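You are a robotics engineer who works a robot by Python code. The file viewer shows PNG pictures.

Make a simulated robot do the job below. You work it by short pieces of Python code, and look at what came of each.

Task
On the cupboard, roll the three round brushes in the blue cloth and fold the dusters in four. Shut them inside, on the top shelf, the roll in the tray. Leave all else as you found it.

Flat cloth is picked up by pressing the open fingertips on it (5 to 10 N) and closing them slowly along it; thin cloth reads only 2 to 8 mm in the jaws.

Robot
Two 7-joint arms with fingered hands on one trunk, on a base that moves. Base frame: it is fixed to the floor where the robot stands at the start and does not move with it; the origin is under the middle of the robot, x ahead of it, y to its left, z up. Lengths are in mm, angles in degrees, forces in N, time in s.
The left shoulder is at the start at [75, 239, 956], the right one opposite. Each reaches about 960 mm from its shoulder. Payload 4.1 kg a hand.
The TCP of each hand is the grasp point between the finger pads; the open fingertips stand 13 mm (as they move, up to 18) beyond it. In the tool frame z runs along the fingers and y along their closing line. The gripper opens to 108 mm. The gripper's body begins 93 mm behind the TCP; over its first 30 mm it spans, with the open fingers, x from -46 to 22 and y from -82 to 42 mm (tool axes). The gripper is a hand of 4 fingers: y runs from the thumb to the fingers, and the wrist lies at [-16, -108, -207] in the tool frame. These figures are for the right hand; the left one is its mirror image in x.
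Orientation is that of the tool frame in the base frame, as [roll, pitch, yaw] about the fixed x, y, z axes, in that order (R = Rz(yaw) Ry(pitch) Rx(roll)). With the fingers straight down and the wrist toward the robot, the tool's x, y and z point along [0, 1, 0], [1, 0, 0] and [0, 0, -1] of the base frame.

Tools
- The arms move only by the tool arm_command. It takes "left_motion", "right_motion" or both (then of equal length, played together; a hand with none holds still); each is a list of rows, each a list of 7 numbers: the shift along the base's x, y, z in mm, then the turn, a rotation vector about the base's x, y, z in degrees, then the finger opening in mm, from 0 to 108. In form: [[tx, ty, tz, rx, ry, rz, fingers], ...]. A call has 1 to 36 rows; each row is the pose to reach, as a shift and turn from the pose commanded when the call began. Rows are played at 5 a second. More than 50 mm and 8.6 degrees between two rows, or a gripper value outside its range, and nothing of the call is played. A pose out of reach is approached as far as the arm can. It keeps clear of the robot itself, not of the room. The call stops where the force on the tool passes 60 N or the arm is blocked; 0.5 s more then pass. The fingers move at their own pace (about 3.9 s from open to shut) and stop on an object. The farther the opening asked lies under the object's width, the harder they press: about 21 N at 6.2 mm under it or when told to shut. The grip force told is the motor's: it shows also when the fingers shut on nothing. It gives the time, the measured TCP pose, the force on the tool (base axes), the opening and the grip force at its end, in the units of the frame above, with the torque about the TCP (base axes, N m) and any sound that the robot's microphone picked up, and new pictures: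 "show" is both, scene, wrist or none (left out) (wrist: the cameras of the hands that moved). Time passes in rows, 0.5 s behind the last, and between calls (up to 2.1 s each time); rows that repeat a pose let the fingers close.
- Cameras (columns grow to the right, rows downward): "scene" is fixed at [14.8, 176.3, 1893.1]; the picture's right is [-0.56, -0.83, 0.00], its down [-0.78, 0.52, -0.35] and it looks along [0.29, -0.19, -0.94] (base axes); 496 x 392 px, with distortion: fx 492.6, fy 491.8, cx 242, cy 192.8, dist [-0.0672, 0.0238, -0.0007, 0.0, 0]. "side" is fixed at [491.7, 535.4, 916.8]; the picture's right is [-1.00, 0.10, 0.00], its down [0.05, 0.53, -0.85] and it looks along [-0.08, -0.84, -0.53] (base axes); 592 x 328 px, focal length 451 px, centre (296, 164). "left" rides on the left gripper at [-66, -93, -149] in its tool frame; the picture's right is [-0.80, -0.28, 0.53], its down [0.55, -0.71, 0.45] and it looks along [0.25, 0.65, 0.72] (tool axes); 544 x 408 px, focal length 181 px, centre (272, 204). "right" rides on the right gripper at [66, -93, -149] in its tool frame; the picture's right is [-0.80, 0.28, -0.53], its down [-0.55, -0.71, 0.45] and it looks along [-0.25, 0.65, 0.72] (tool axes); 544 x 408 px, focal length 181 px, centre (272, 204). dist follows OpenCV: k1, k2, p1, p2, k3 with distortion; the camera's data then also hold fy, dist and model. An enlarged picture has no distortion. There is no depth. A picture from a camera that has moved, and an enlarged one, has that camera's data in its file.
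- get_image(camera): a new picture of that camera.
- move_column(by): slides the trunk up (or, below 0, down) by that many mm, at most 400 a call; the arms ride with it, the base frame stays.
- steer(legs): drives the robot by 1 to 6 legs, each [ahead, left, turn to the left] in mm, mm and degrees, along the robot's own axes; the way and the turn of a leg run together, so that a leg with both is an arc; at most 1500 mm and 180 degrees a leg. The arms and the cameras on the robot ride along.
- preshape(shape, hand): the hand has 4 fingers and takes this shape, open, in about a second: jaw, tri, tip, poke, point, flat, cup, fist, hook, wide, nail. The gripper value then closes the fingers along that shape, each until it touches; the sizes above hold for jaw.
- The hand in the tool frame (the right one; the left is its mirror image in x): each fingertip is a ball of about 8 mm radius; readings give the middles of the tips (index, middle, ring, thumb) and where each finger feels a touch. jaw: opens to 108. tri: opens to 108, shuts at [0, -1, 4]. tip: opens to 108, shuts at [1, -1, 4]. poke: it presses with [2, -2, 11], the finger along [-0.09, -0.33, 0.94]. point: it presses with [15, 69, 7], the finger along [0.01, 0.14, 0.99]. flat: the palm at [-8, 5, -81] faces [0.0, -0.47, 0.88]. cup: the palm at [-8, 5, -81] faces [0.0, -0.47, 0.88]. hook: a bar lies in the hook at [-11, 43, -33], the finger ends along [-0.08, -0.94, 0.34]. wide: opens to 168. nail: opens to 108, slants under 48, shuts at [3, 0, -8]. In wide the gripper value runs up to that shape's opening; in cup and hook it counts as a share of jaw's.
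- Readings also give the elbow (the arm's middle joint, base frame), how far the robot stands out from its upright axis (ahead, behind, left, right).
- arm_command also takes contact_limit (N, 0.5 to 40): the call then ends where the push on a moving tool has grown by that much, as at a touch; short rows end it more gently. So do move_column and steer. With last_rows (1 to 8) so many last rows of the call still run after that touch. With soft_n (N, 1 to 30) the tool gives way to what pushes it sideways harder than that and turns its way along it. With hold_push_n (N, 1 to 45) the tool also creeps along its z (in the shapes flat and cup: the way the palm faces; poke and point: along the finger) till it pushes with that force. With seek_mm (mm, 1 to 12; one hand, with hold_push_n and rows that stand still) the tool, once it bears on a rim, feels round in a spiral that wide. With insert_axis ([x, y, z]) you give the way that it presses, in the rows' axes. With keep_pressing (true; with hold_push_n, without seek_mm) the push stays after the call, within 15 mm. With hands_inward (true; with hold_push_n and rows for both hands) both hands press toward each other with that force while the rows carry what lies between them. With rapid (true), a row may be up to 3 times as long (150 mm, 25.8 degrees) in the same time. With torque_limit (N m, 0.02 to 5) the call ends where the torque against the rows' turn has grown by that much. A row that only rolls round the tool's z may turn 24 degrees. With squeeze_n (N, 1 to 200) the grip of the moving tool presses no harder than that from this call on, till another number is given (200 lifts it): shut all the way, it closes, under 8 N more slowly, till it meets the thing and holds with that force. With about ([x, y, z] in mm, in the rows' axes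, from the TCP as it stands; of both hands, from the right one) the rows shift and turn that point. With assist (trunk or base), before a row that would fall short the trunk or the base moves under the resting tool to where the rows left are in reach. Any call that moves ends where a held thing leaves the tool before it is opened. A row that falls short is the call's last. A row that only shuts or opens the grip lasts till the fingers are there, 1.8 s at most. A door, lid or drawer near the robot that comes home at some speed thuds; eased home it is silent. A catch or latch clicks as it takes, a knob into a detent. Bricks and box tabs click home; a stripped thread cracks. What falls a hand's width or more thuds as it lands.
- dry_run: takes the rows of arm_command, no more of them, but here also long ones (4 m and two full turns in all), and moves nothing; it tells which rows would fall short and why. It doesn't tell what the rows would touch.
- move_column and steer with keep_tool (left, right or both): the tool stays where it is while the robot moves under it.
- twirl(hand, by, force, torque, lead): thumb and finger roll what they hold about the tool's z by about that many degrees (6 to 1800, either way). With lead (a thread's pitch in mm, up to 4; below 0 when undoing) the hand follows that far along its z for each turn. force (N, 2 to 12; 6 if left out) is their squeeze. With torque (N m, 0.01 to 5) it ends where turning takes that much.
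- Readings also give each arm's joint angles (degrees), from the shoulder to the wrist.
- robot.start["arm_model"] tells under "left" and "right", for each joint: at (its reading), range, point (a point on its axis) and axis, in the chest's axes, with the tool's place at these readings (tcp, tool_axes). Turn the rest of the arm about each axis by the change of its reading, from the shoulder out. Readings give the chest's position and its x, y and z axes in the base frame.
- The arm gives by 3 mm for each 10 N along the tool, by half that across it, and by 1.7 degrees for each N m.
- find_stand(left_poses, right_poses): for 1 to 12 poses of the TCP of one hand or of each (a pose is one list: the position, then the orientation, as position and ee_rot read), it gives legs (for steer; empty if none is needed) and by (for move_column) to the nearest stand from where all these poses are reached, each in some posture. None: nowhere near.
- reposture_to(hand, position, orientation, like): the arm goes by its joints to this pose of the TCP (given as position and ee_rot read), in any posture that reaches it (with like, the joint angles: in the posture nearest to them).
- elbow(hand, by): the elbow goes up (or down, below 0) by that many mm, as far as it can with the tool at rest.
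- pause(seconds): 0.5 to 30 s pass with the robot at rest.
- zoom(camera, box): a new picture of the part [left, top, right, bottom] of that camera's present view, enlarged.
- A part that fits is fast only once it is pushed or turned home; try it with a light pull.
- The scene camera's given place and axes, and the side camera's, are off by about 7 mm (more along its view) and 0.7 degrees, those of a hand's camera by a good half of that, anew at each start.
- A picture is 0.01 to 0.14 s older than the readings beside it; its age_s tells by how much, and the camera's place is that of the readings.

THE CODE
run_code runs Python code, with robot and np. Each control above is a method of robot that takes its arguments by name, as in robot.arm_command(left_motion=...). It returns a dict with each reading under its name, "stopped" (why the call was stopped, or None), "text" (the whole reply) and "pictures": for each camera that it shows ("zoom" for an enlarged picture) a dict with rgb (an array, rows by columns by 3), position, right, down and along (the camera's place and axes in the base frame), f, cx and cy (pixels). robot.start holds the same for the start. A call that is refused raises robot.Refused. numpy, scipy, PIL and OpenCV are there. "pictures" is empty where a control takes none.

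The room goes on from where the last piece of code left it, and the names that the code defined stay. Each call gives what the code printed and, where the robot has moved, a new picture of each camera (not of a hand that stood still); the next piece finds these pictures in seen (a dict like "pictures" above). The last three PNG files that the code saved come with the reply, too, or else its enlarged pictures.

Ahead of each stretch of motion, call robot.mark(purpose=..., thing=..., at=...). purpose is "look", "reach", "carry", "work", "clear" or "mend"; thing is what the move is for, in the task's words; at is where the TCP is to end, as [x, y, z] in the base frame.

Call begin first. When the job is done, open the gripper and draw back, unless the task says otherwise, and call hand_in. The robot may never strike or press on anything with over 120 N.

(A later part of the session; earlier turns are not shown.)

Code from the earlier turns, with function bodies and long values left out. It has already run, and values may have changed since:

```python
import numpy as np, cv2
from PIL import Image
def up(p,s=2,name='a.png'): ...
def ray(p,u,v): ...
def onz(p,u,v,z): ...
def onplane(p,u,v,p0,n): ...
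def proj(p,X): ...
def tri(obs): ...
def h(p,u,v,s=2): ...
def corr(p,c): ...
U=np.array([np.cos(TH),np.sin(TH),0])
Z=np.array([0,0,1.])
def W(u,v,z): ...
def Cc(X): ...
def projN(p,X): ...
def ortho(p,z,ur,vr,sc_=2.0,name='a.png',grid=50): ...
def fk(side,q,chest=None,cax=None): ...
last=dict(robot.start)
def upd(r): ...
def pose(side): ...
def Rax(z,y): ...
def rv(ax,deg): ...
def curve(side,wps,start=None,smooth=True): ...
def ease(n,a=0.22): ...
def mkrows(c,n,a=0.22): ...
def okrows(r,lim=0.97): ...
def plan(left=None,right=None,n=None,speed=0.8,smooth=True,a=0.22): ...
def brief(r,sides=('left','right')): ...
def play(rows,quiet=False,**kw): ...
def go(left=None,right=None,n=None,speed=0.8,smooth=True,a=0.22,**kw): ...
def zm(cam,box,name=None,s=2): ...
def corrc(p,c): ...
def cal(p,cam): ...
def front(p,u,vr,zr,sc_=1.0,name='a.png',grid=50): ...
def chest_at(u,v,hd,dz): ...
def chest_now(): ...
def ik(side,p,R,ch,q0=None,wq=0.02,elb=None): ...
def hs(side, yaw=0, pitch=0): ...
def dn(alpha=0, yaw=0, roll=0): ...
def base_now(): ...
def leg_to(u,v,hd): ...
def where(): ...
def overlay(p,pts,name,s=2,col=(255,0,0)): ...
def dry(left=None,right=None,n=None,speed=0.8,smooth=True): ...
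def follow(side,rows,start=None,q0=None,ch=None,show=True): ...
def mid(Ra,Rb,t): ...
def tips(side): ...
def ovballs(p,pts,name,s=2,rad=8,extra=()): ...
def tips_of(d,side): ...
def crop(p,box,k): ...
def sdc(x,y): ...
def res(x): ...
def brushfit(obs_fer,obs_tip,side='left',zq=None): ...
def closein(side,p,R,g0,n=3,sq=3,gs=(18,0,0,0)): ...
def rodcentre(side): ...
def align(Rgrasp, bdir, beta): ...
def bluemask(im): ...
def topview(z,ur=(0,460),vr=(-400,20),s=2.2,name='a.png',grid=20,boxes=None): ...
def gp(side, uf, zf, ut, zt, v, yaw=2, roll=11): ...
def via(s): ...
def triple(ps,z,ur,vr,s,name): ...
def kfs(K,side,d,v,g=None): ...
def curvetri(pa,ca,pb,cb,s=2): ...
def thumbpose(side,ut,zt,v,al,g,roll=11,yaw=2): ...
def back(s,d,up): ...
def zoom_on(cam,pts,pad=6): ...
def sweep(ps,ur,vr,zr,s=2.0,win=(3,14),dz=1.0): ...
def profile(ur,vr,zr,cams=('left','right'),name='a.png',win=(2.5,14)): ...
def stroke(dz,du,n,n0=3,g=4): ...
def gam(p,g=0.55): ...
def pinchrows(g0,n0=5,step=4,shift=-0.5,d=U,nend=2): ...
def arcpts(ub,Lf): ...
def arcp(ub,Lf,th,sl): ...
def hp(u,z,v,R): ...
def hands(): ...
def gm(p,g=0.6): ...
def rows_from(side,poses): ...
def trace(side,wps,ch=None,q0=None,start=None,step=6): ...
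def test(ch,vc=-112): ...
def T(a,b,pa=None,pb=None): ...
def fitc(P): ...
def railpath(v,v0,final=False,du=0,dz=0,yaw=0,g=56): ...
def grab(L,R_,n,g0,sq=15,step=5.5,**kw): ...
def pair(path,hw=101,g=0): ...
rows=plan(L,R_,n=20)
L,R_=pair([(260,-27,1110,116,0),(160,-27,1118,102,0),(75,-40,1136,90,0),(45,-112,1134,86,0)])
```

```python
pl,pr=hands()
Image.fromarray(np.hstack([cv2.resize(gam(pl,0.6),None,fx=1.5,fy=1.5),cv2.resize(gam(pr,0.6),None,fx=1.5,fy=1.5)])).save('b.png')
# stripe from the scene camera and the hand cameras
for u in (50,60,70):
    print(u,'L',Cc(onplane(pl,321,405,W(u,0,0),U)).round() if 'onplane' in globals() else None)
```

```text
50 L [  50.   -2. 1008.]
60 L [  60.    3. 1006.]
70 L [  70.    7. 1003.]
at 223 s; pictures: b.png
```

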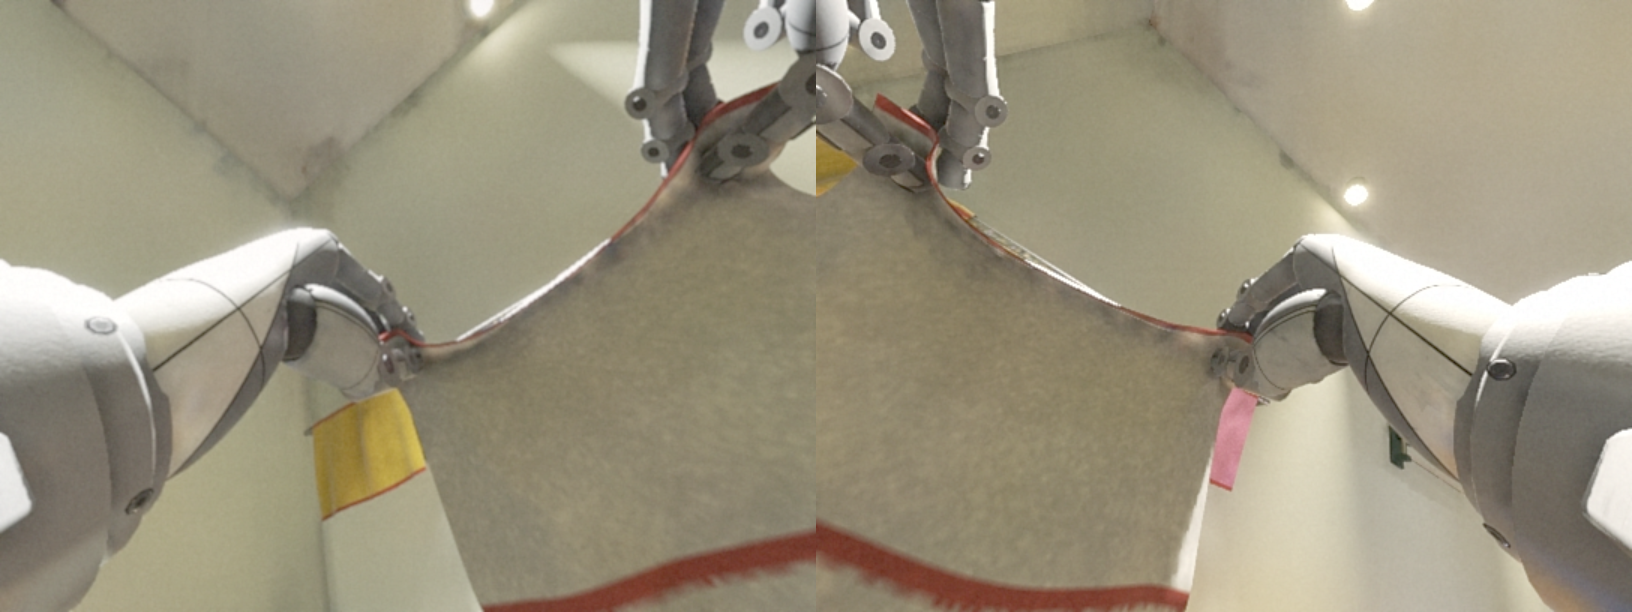

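```python
vc=-112
fold1=[(47,vc,1088,80,0),(64,vc,1055,75,0),(120,vc,1000,66,0),(180,vc,945,57,0),(224,vc,908,50,0),(203,vc,880,46,0),(158,vc,838,42,0)]
L,R_=pair(fold1)
rows=plan(L,R_,n=22); dry(L,R_,n=22); follow('right',rows['right']); follow('left',rows['left']);
```

```text
22 rows: every row is in reach
   [  8.  21. -56. 130. -94. -59.  78.] 0.0 0.0 [-266. -499.  871.] [-171. -228. 1036.]
   [  5.  22. -57. 128. -92. -60.  80.] 0.0 0.0 [-287. -506.  870.] [-175. -229. 1013.]
   [  5.  22. -55. 122. -84. -59.  81.] 0.0 0.0 [-283. -503.  869.] [-144. -229.  994.]
   [  8.  20. -52. 116. -75. -58.  81.] 0.0 0.0 [-264. -495.  870.] [ -99. -229.  981.]
   [ 11.  19. -49. 109. -67. -56.  80.] 0.0 0.0 [-240. -486.  873.] [ -51. -229.  967.]
   [ 15.  18. -48. 102. -57. -55.  78.] 0.0 0.0 [-214. -476.  878.] [  -5. -229.  956.]
   [ 10.  18. -50. 104. -57. -56.  78.] 0.0 0.0 [-251. -480.  868.] [ -41. -229.  931.]
   [  7.  18. -51. 104. -58. -57.  78.] 0.0 0.0 [-270. -482.  865.] [ -61. -229.  919.]
   [  7.  18. -51. 104. -58. -57.  78.] 0.0 0.0 [-270. -482.  865.] [ -61. -229.  919.]
   [  4.  34. -50. 135. -91. -59.  88.] 0.0 0.0 [-288.  287.  904.] [-170.    6. 1034.]
   [  1.  34. -51. 133. -89. -59.  88.] 0.0 0.0 [-309.  287.  901.] [-175.    5. 1013.]
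   [  3.  33. -50. 127. -81. -58.  88.] 0.0 0.0 [-300.  282.  899.] [-144.    5.  994.]
   [  6.  32. -48. 121. -72. -57.  87.] 0.0 0.0 [-276.  273.  898.] [-99.   5. 981.]
   [ 10.  31. -48. 113. -63. -55.  86.] 0.0 0.0 [-249.  264.  899.] [-51.   5. 967.]
   [ 14.  29. -47. 107. -53. -54.  84.] 0.0 0.0 [-220.  254.  902.] [ -5.   5. 956.]
   [  9.  30. -50. 108. -53. -55.  83.] 0.0 0.0 [-255.  258.  894.] [-41.   5. 931.]
   [  6.  30. -51. 109. -54. -55.  84.] 0.0 0.0 [-273.  260.  891.] [-61.   5. 919.]
   [  6.  30. -51. 109. -54. -55.  84.] 0.0 0.0 [-273.  260.  891.] [-61.   5. 919.]
at 223 s; pictures: scene, side
```

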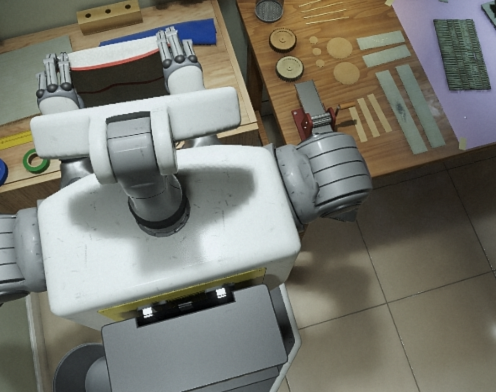

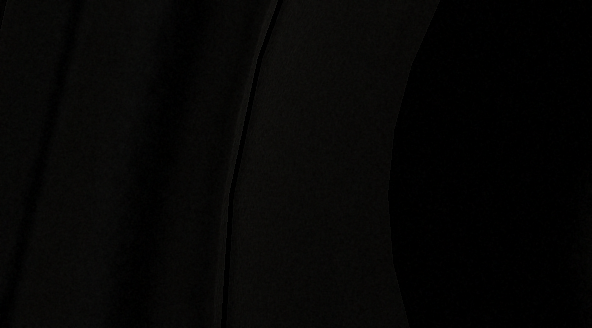

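```python
robot.mark(purpose='work',thing='white duster, first fold',at=W(110,-213,798).tolist())
L,R_=pair(fold1[:5]); r=go(L,R_,n=16)
sc=cal(zm('scene',(40,30,220,172),'a.png'),'scene')
```

```text
t 227.2 stopped None
left C [223.9 -10.9 908.2] rot [130.1, -0.5, 70.3] F [1.4, 1.4, 1.1] w 3.6 gf 14.8 q [13.9, 28.9, -46.8, 107.1, -53.9, -53.7, 82.6] elb [-221.7  251.3  901. ]
right C [ 224.4 -212.7  907.9] rot [129.9, -0.1, 70.4] F [-1.0, -0.1, 0.9] w 4.0 gf 14.8 q [14.7, 17.6, -47.2, 102.5, -57.8, -54.3, 77.8] elb [-216.  -475.2  877. ]
  | left joints allow a turn about the tool's z of: [150.0, -40.0]
  | right joints allow a turn about the tool's z of: [40.0, -160.0]
  | stops so far: 2
at 227 s; pictures: scene, right, left, side, a.png
```

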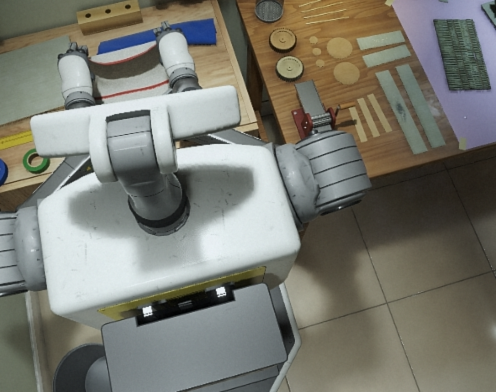

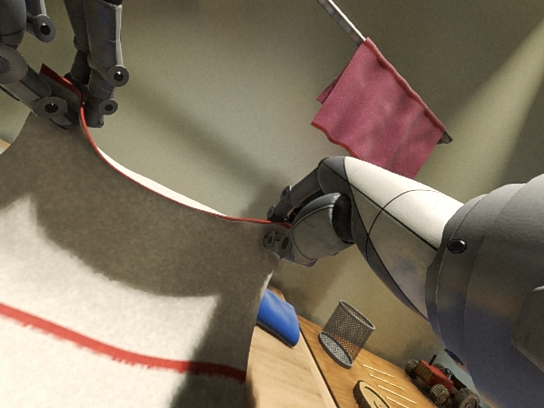

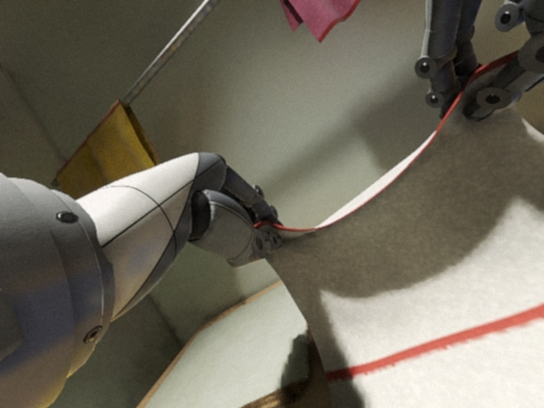

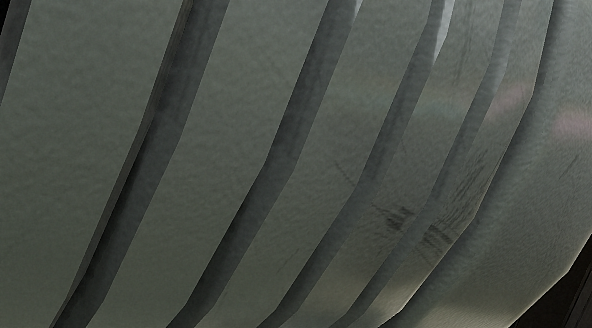

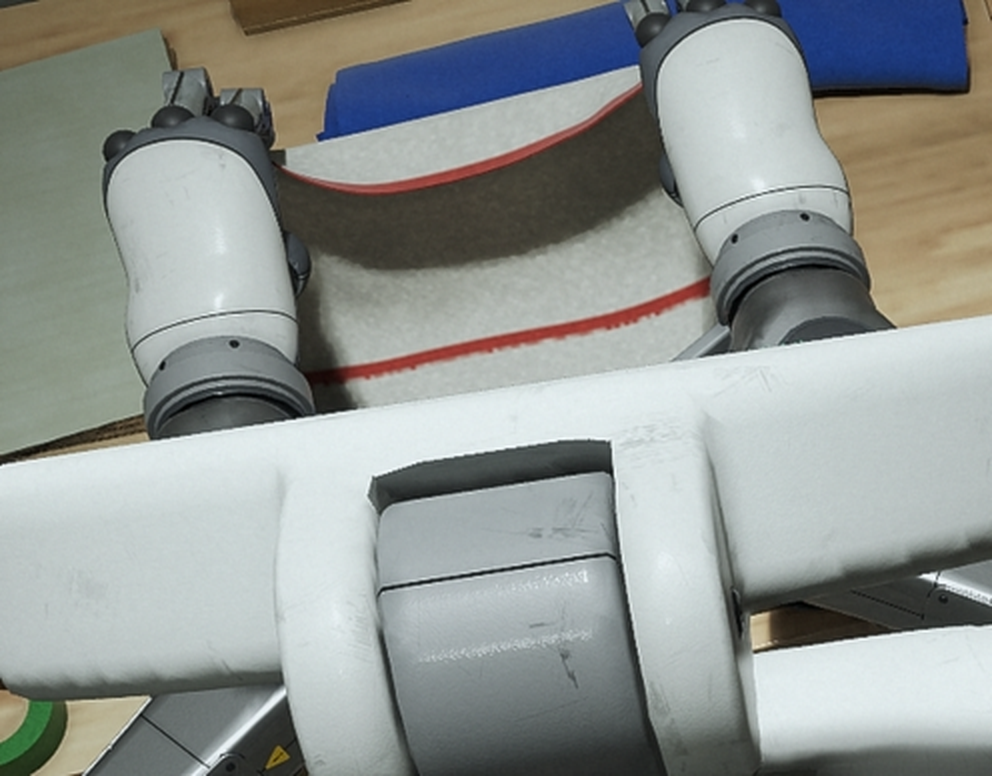

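```python
pl,pr=hands()
for v,p in ((-110,(500,338)),): 
    for z in (783,790,800,810): print(z,'scene',Cc(onz(*h(sc,*p),z)).round(),'L',Cc(onz(pl,440,344,z)).round(),'R',Cc(onz(pr,110,351,z)).round())
print('edges',Cc(onz(pl,327,376,795)).round(),Cc(onz(pr,245,376,795)).round())
```

```text
783 scene [190. -94. 783.] L [185. -87. 783.] R [ 185. -141.  783.]
790 scene [185. -95. 790.] L [179. -87. 790.] R [ 178. -141.  790.]
800 scene [178. -95. 800.] L [169. -86. 800.] R [ 169. -142.  800.]
810 scene [171. -96. 810.] L [159. -86. 810.] R [ 159. -142.  810.]
edges [179.  -2. 795.] [ 191. -250.  795.]
at 227 s; pictures: none, as the robot has not moved
```

```python
L,R_=pair([(200,vc,886,47,0),(160,vc,860,44,0),(118,vc,838,42,0)]); r=go(L,R_,n=9)
pl,pr=hands()
triple([gm(pl,0.8),gm(pr,0.8)],783,(-20,240),(-280,60),2,'b.png')
```

```text
t 229.8 stopped None
left C [117.7 -11.6 838. ] rot [138.2, 0.1, 70.2] F [0.0, 0.4, 0.9] w 3.6 gf 15.3 q [1.6, 30.5, -51.8, 113.5, -57.5, -56.7, 83.2] elb [-308.   263.6  889. ]
right C [ 117.8 -213.2  837.6] rot [137.9, 0.1, 70.0] F [3.1, -1.7, 0.3] w 4.0 gf 15.2 q [2.3, 19.0, -53.4, 108.7, -61.3, -58.1, 77.7] elb [-305.3 -487.3  862. ]
  | left joints allow a turn about the tool's z of: [320.0, -40.0]
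  | right joints allow a turn about the tool's z of: [40.0, -200.0]
  | stops so far: 2
at 230 s; pictures: scene, right, left, side, b.png
```

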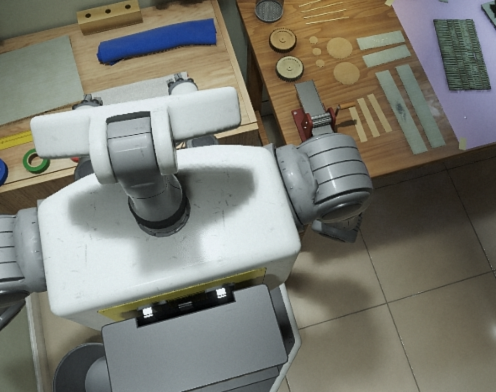

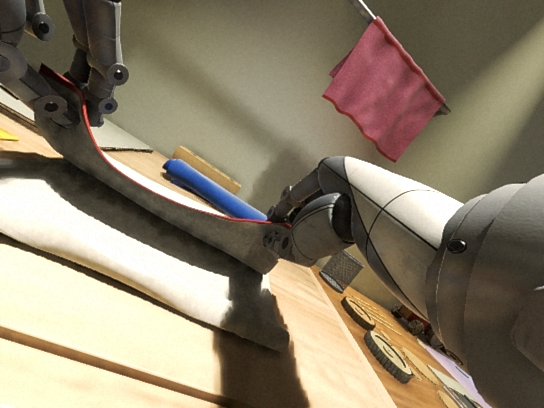

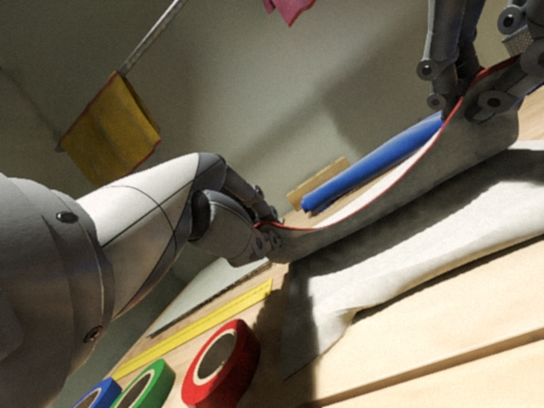

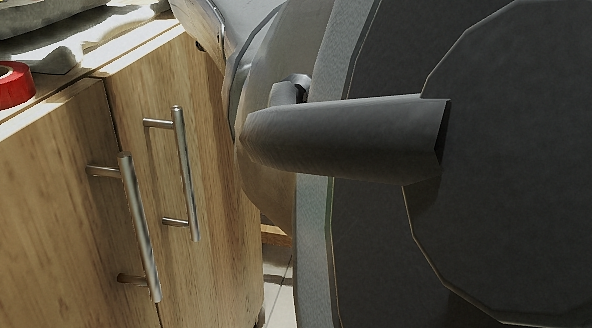

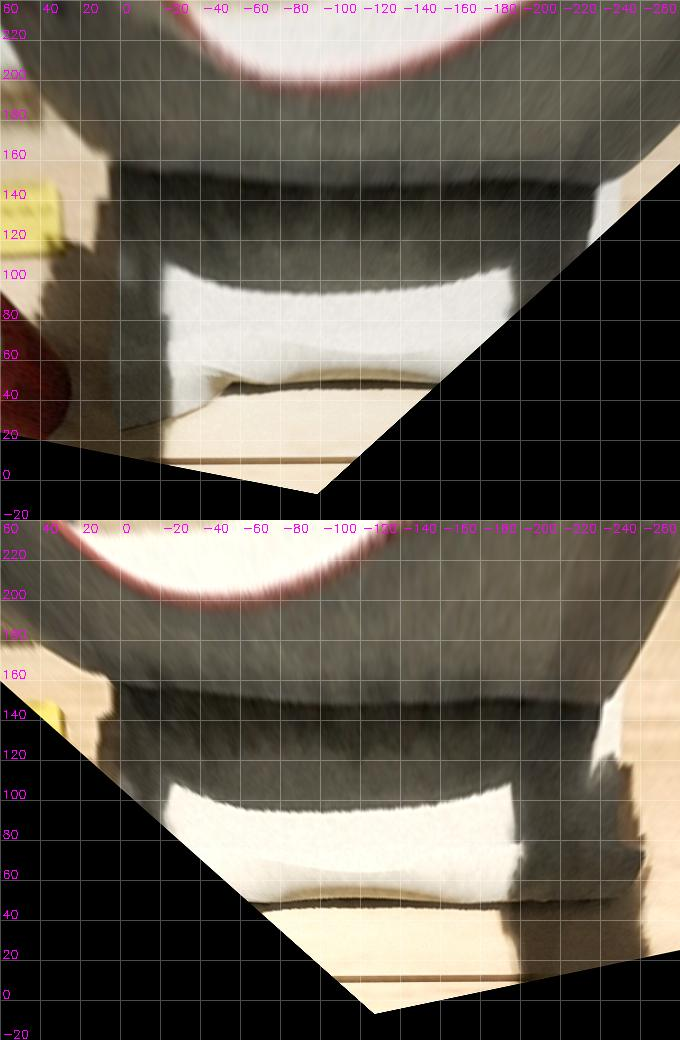

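```python
ZL=zm('left',(265,190,544,400)); ZR=zm('right',(0,150,310,382))
Image.fromarray(cv2.resize(gam(ZL,0.9),None,fx=2,fy=2,interpolation=cv2.INTER_CUBIC)).save('a.png')
Image.fromarray(cv2.resize(gam(ZR,0.9),None,fx=2,fy=2,interpolation=cv2.INTER_CUBIC)).save('b.png')
zs=zm('side',(0,0,200,110),'c.png')
```

```text
at 230 s; pictures: a.png, b.png, c.png
```

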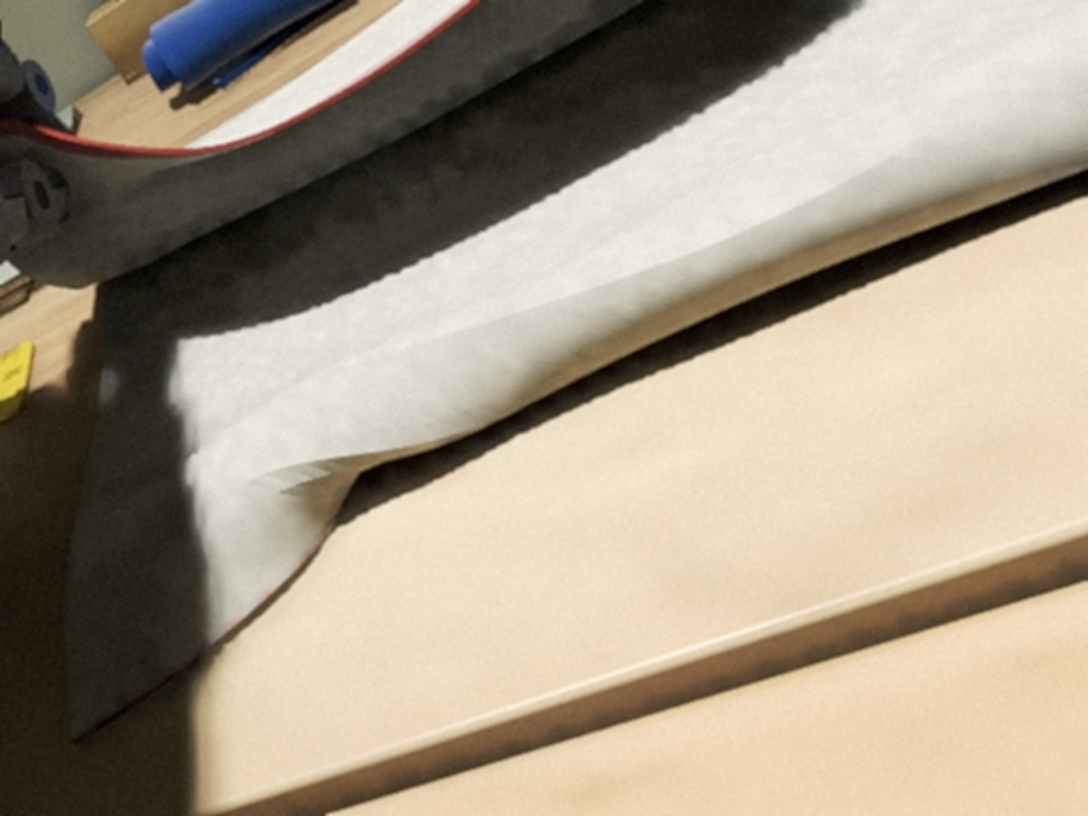

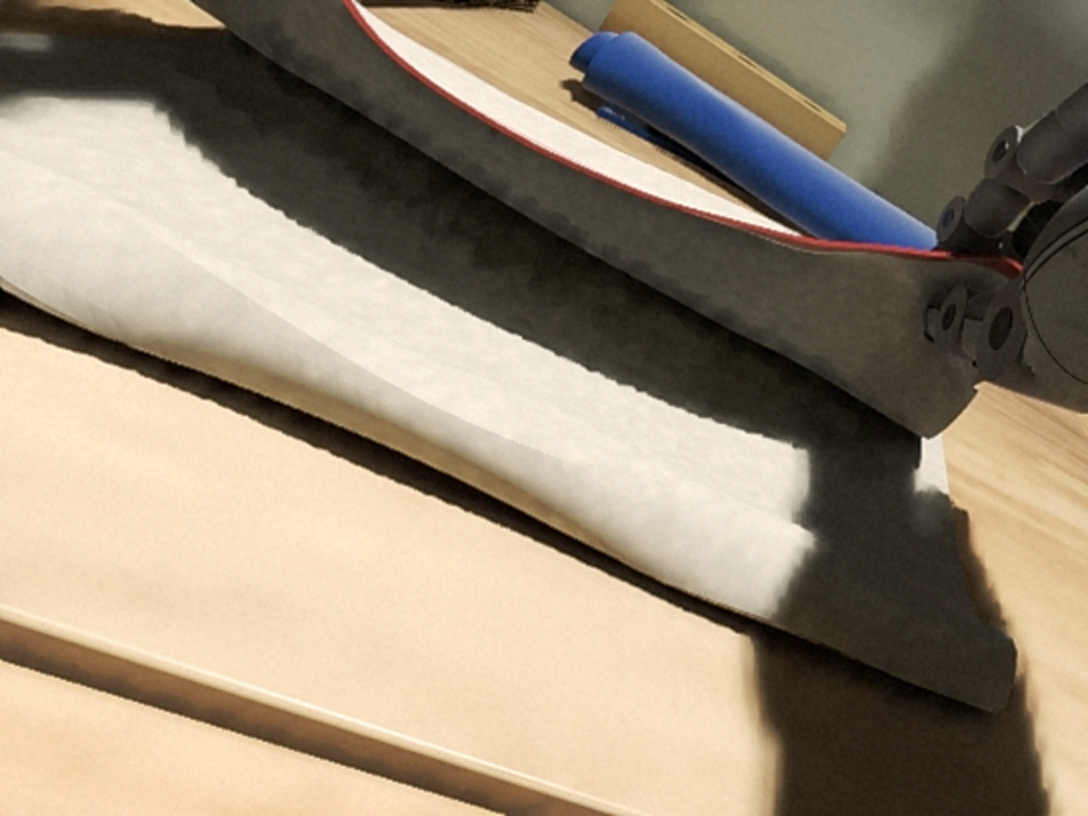

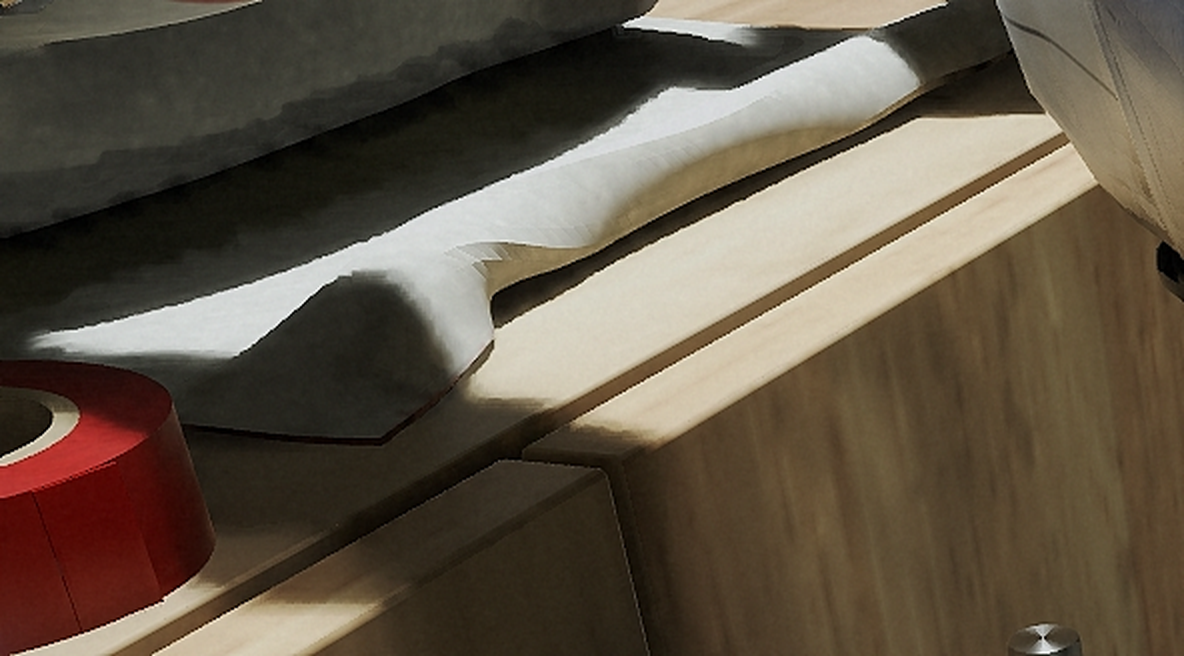

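```python
robot.mark(purpose='mend',thing='white duster, tucked hem',at=W(165,-213,838).tolist())
L,R_=pair([(165,vc,865,44,0),(225,vc,895,46,0),(283,vc,897,46,0)]); r=go(L,R_,n=11)
zs=zm('side',(0,0,200,110),'c.png')
sc=cal(zm('scene',(40,30,220,172),'a.png'),'scene')
```

```text
t 232.5 stopped None
left C [283.4 -11.  896.8] rot [134.0, 0.1, 69.8] F [-1.7, 1.0, 0.4] w 3.6 gf 15.0 q [20.7, 27.8, -45.7, 98.9, -45.4, -50.8, 81.7] elb [-176.1  240.1  914. ]
right C [ 283.1 -212.6  897.7] rot [134.3, -0.3, 70.0] F [-0.7, 0.0, -1.1] w 4.0 gf 14.6 q [21.6, 16.2, -45.0, 94.6, -48.9, -53.0, 76.1] elb [-170.8 -462.   892. ]
  | left joints allow a turn about the tool's z of: [350.0, -40.0]
  | right joints allow a turn about the tool's z of: [40.0, -260.0]
  | stops so far: 2
at 233 s; pictures: scene, right, left, side, c.png, a.png
```

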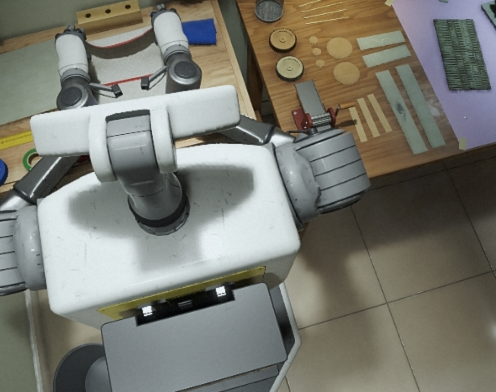

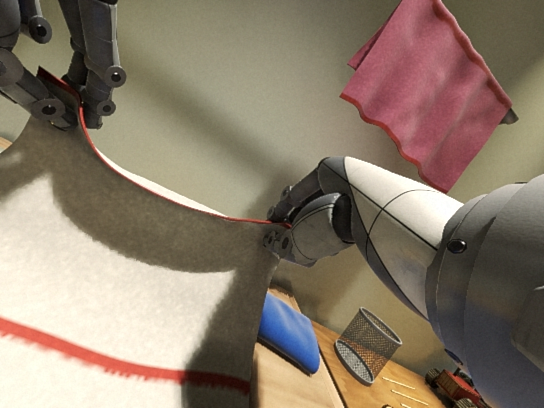

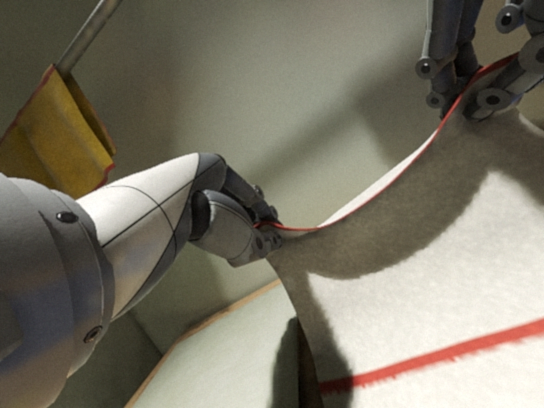

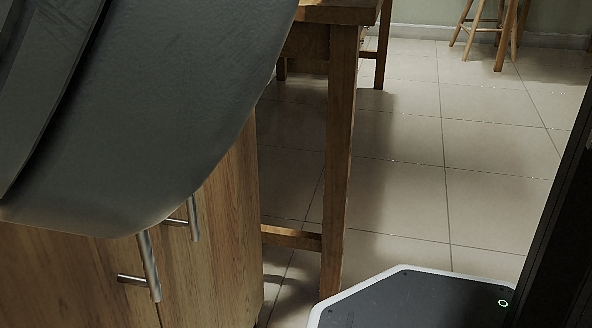

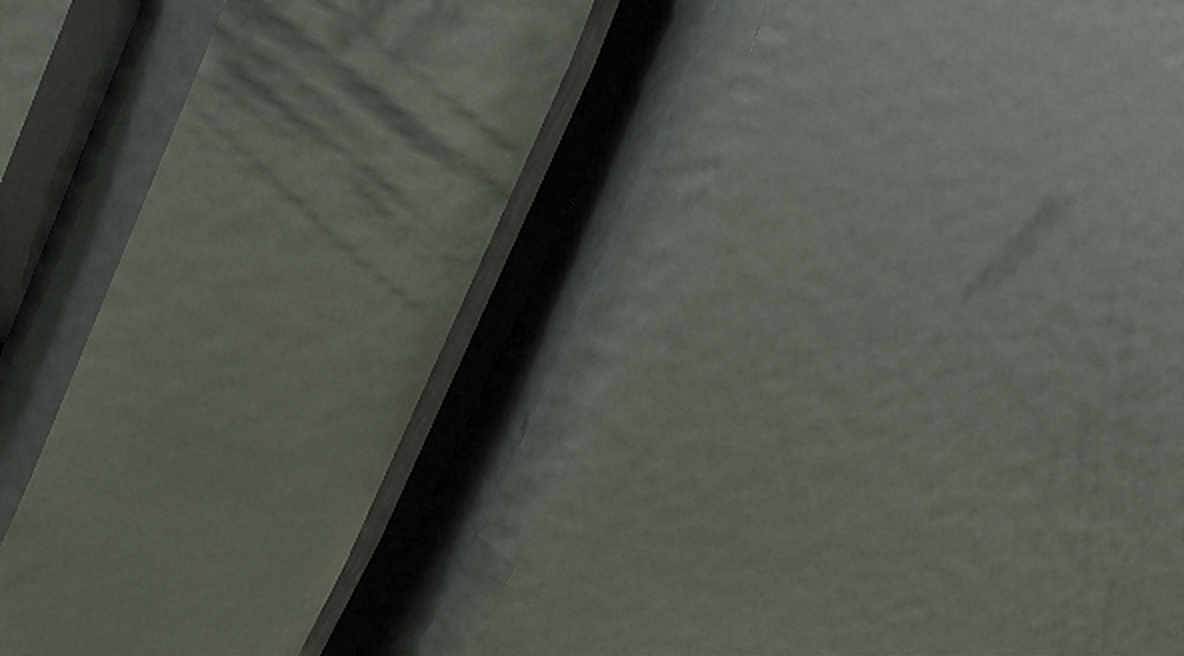

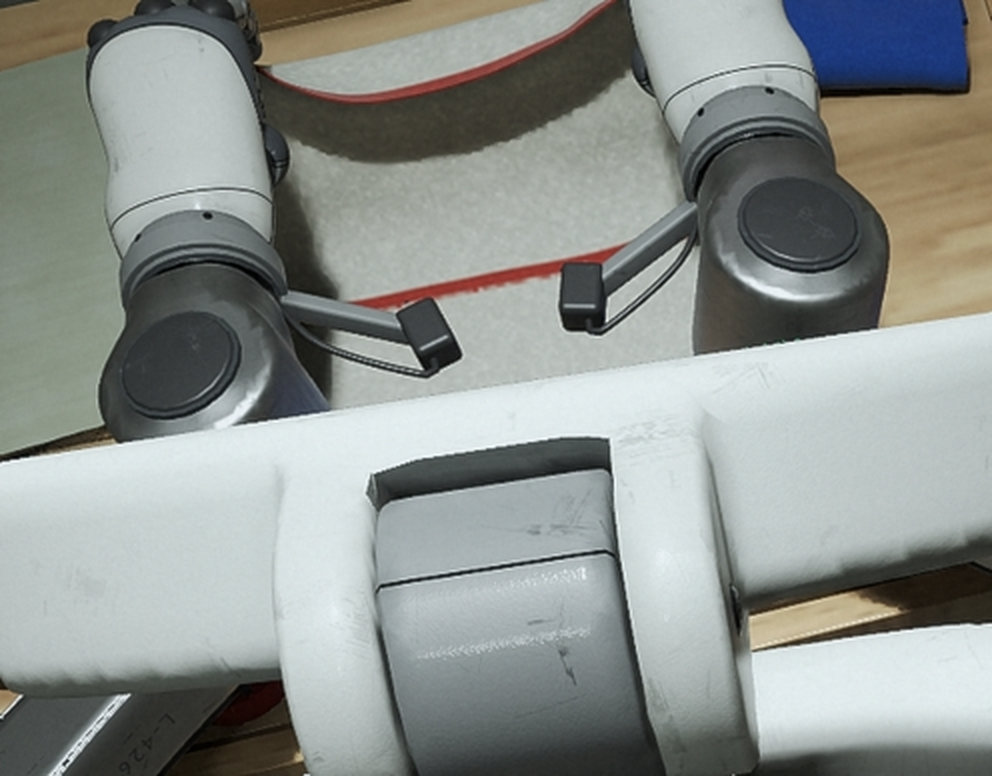

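```python
L,R_=pair([(305,vc,899,46,0),(265,vc,886,45,0),(215,vc,860,43,0),(170,vc,838,42,0)]); r=go(L,R_,n=13)
pl,pr=hands()
triple([gm(pl,0.8),gm(pr,0.8)],783,(20,280),(-280,60),2,'b.png')
zs=zm('side',(0,0,200,110),'c.png')
```

```text
t 235.8 stopped None
left C [169.9 -10.6 837.9] rot [138.1, -0.2, 70.3] F [0.7, 2.7, 1.0] w 3.6 gf 15.1 q [7.1, 29.1, -49.6, 108.0, -53.1, -54.6, 82.6] elb [-268.6  254.5  890. ]
right C [ 169.9 -213.3  837.2] rot [137.6, 0.1, 70.1] F [2.8, 0.7, 1.1] w 4.3 gf 15.6 q [7.8, 17.9, -50.6, 103.1, -57.6, -55.7, 78.2] elb [-264.7 -479.   865. ]
  | left joints allow a turn about the tool's z of: [150.0, -40.0]
  | right joints allow a turn about the tool's z of: [40.0, -160.0]
  | stops so far: 2
at 236 s; pictures: scene, right, left, side, b.png, c.png
```

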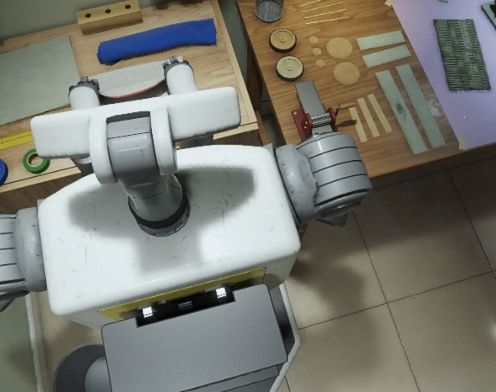

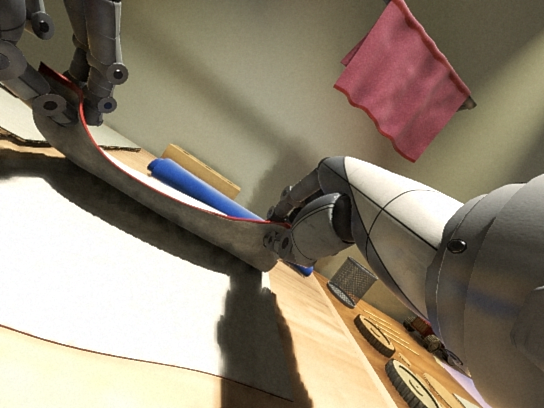

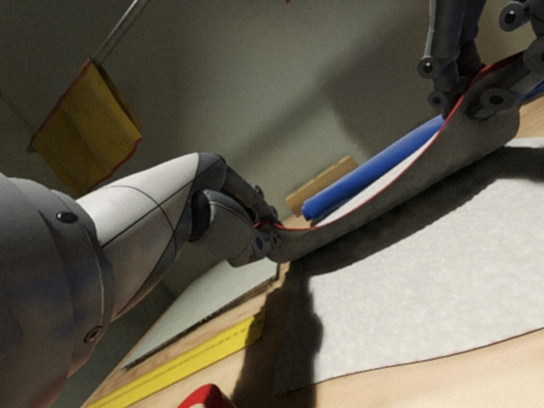

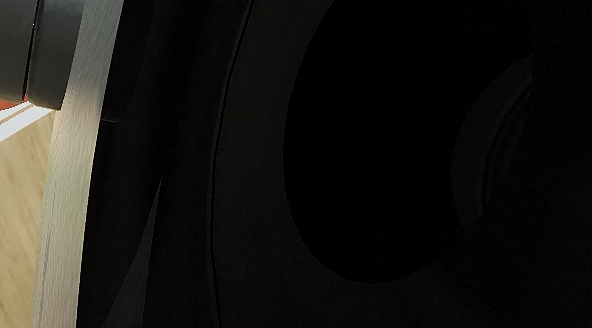

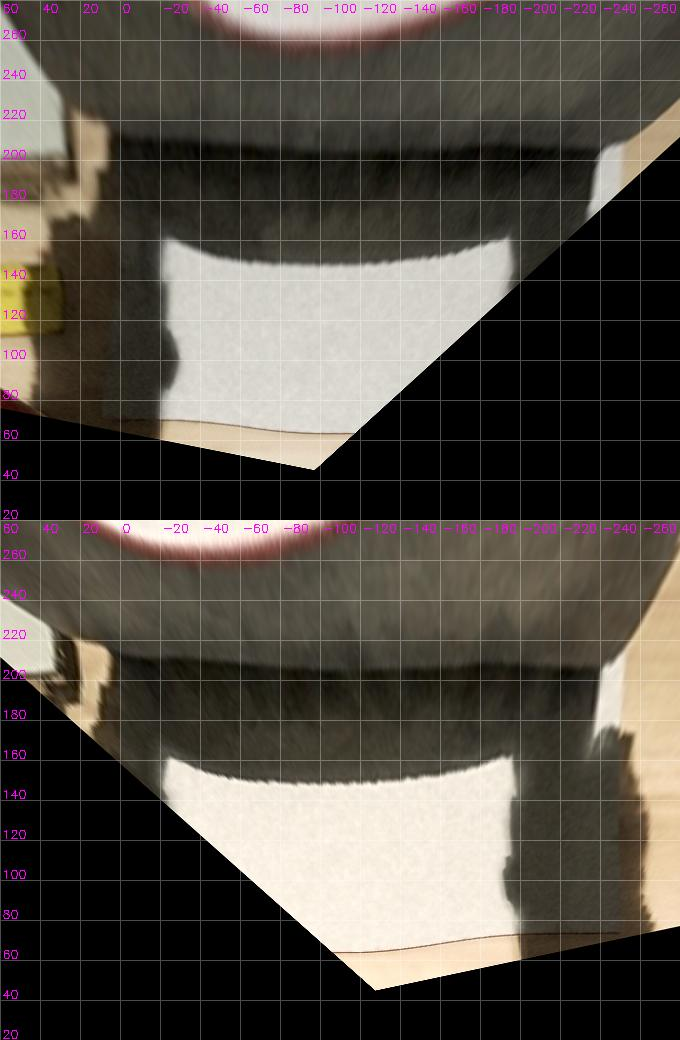

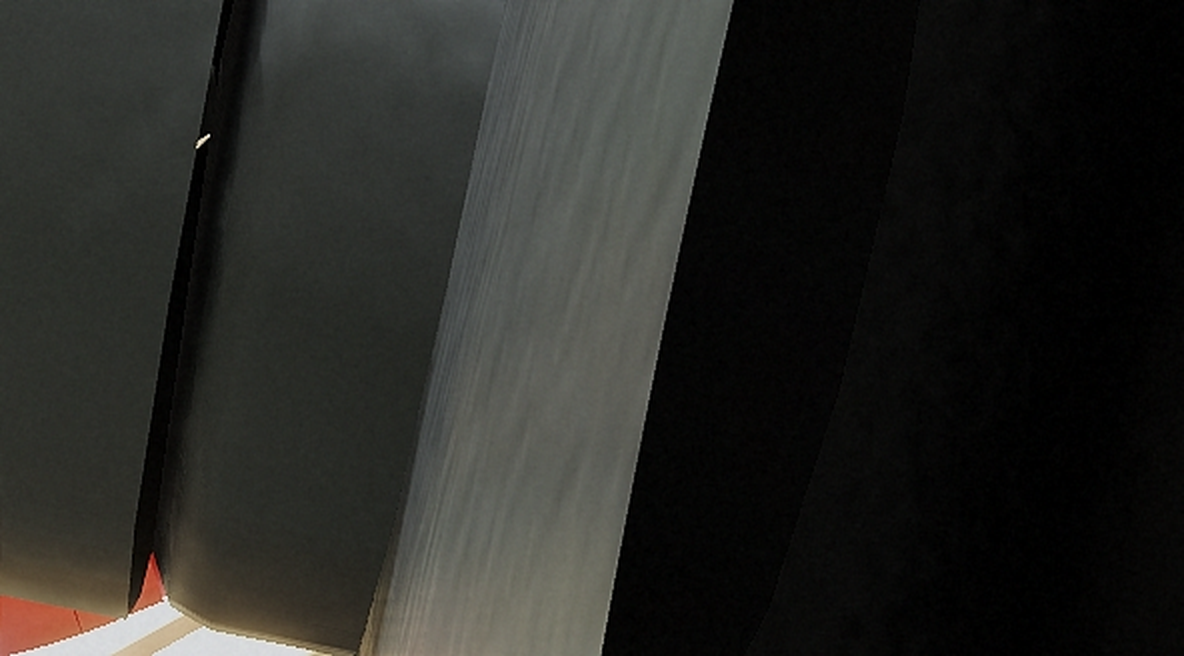

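```python
robot.mark(purpose='work',thing='white duster, first fold',at=W(99,-221,798).tolist())
def setdown(u,vc,hw=101,al=42,z=798):
    L,R_=pair([(u+30,vc,z+16,al,0),(u,vc,z,al,0)],hw); rows=plan(L,R_,n=6)
    for s in rows:
        e=rows[s][-1]; add=[]
        for du,dz,g in ((0,1,6),(-1,4,12),(-3,7,18),(-8,10,24),(-20,12,28),(-36,15,30),(-48,22,32),(-55,36,34)):
            add.append(np.r_[e[:3]+U*du+Z*dz,e[3:6],g])
        rows[s]=np.vstack([rows[s],add])
    return play(rows)
r=setdown(99,-120)
pl,pr=hands()
triple([gm(pl,0.9),gm(pr,0.9)],785,(20,280),(-280,60),2,'b.png')
```

```text
t 239.1 stopped None
left C [ 44.4 -19.5 834.3] rot [137.8, 0.1, 69.9] F [0.2, 0.6, 0.0] w 34.0 gf 0.0 q [-6.7, 31.3, -55.3, 118.6, -66.4, -58.1, 85.0] elb [-367.9  267.4  891. ]
right C [  43.7 -221.   834.3] rot [138.2, 0.0, 70.1] F [1.8, 0.2, -2.7] w 33.7 gf 0.1 q [-6.6, 21.6, -56.8, 115.2, -68.5, -59.0, 79.1] elb [-368.8 -502.8  866. ]
  | left joints allow a turn about the tool's z of: [230.0, -40.0]
  | right joints allow a turn about the tool's z of: [40.0, -220.0]
  | stops so far: 2
at 239 s; pictures: scene, right, left, side, b.png
```

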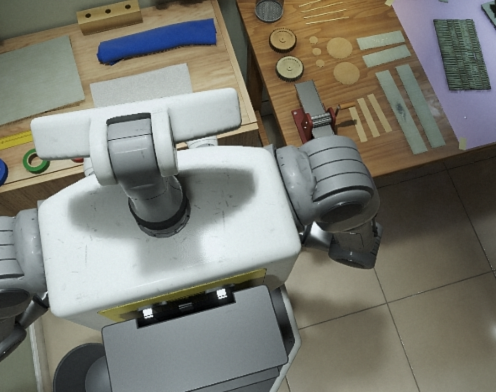

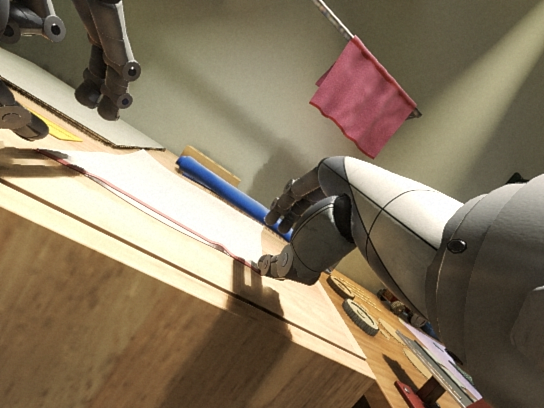

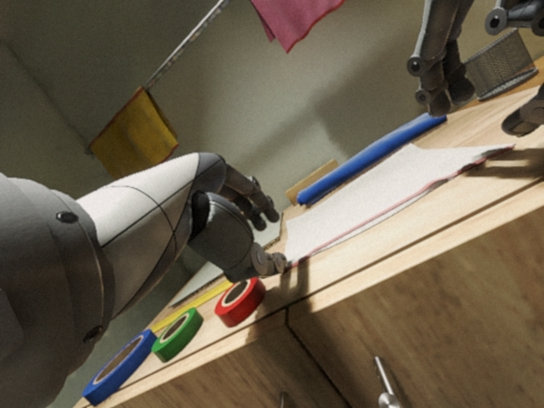

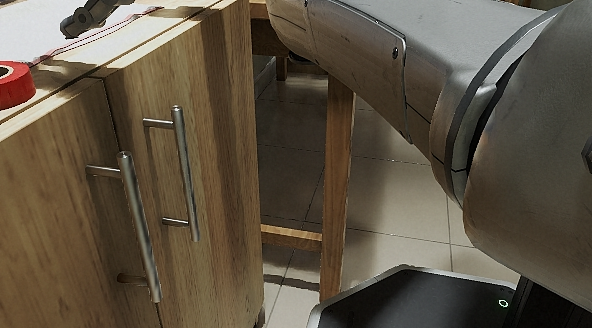

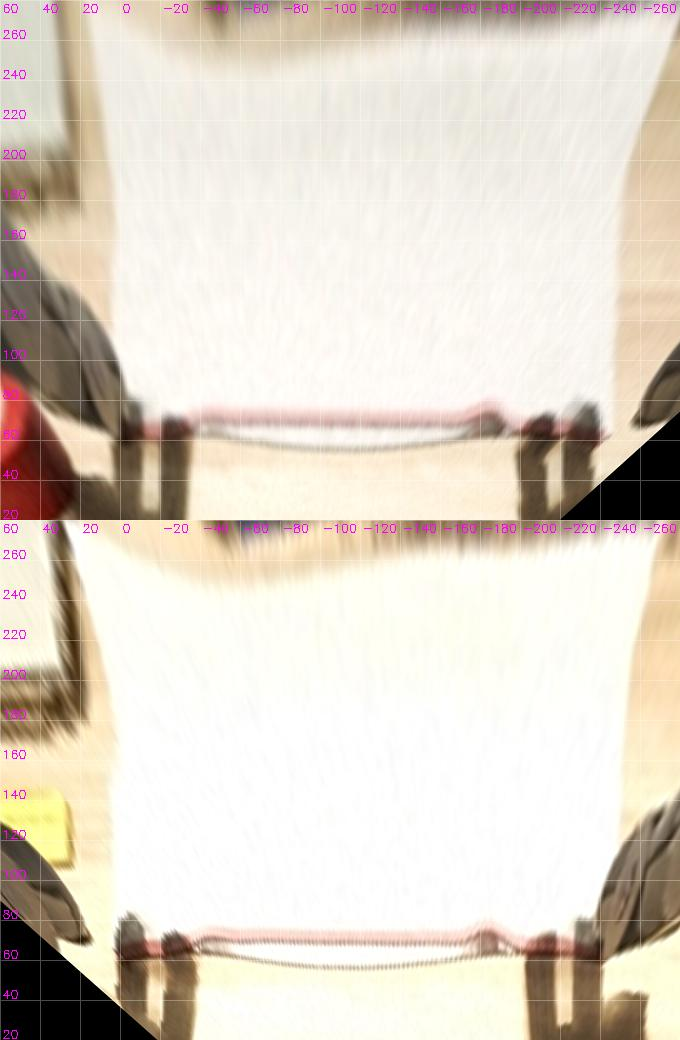

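```python
BX=[[60,30,170,117],[140,30,250,117],[60,70,170,157],[140,70,250,157]]
topview(786,(120,300),(-300,60),2.6,'a.png',boxes=BX)
ZL=zm('left',(270,120,544,300),'b.png'); ZR=zm('right',(0,130,280,300),'c.png')
```

```text
at 239 s; pictures: a.png, b.png, c.png
```

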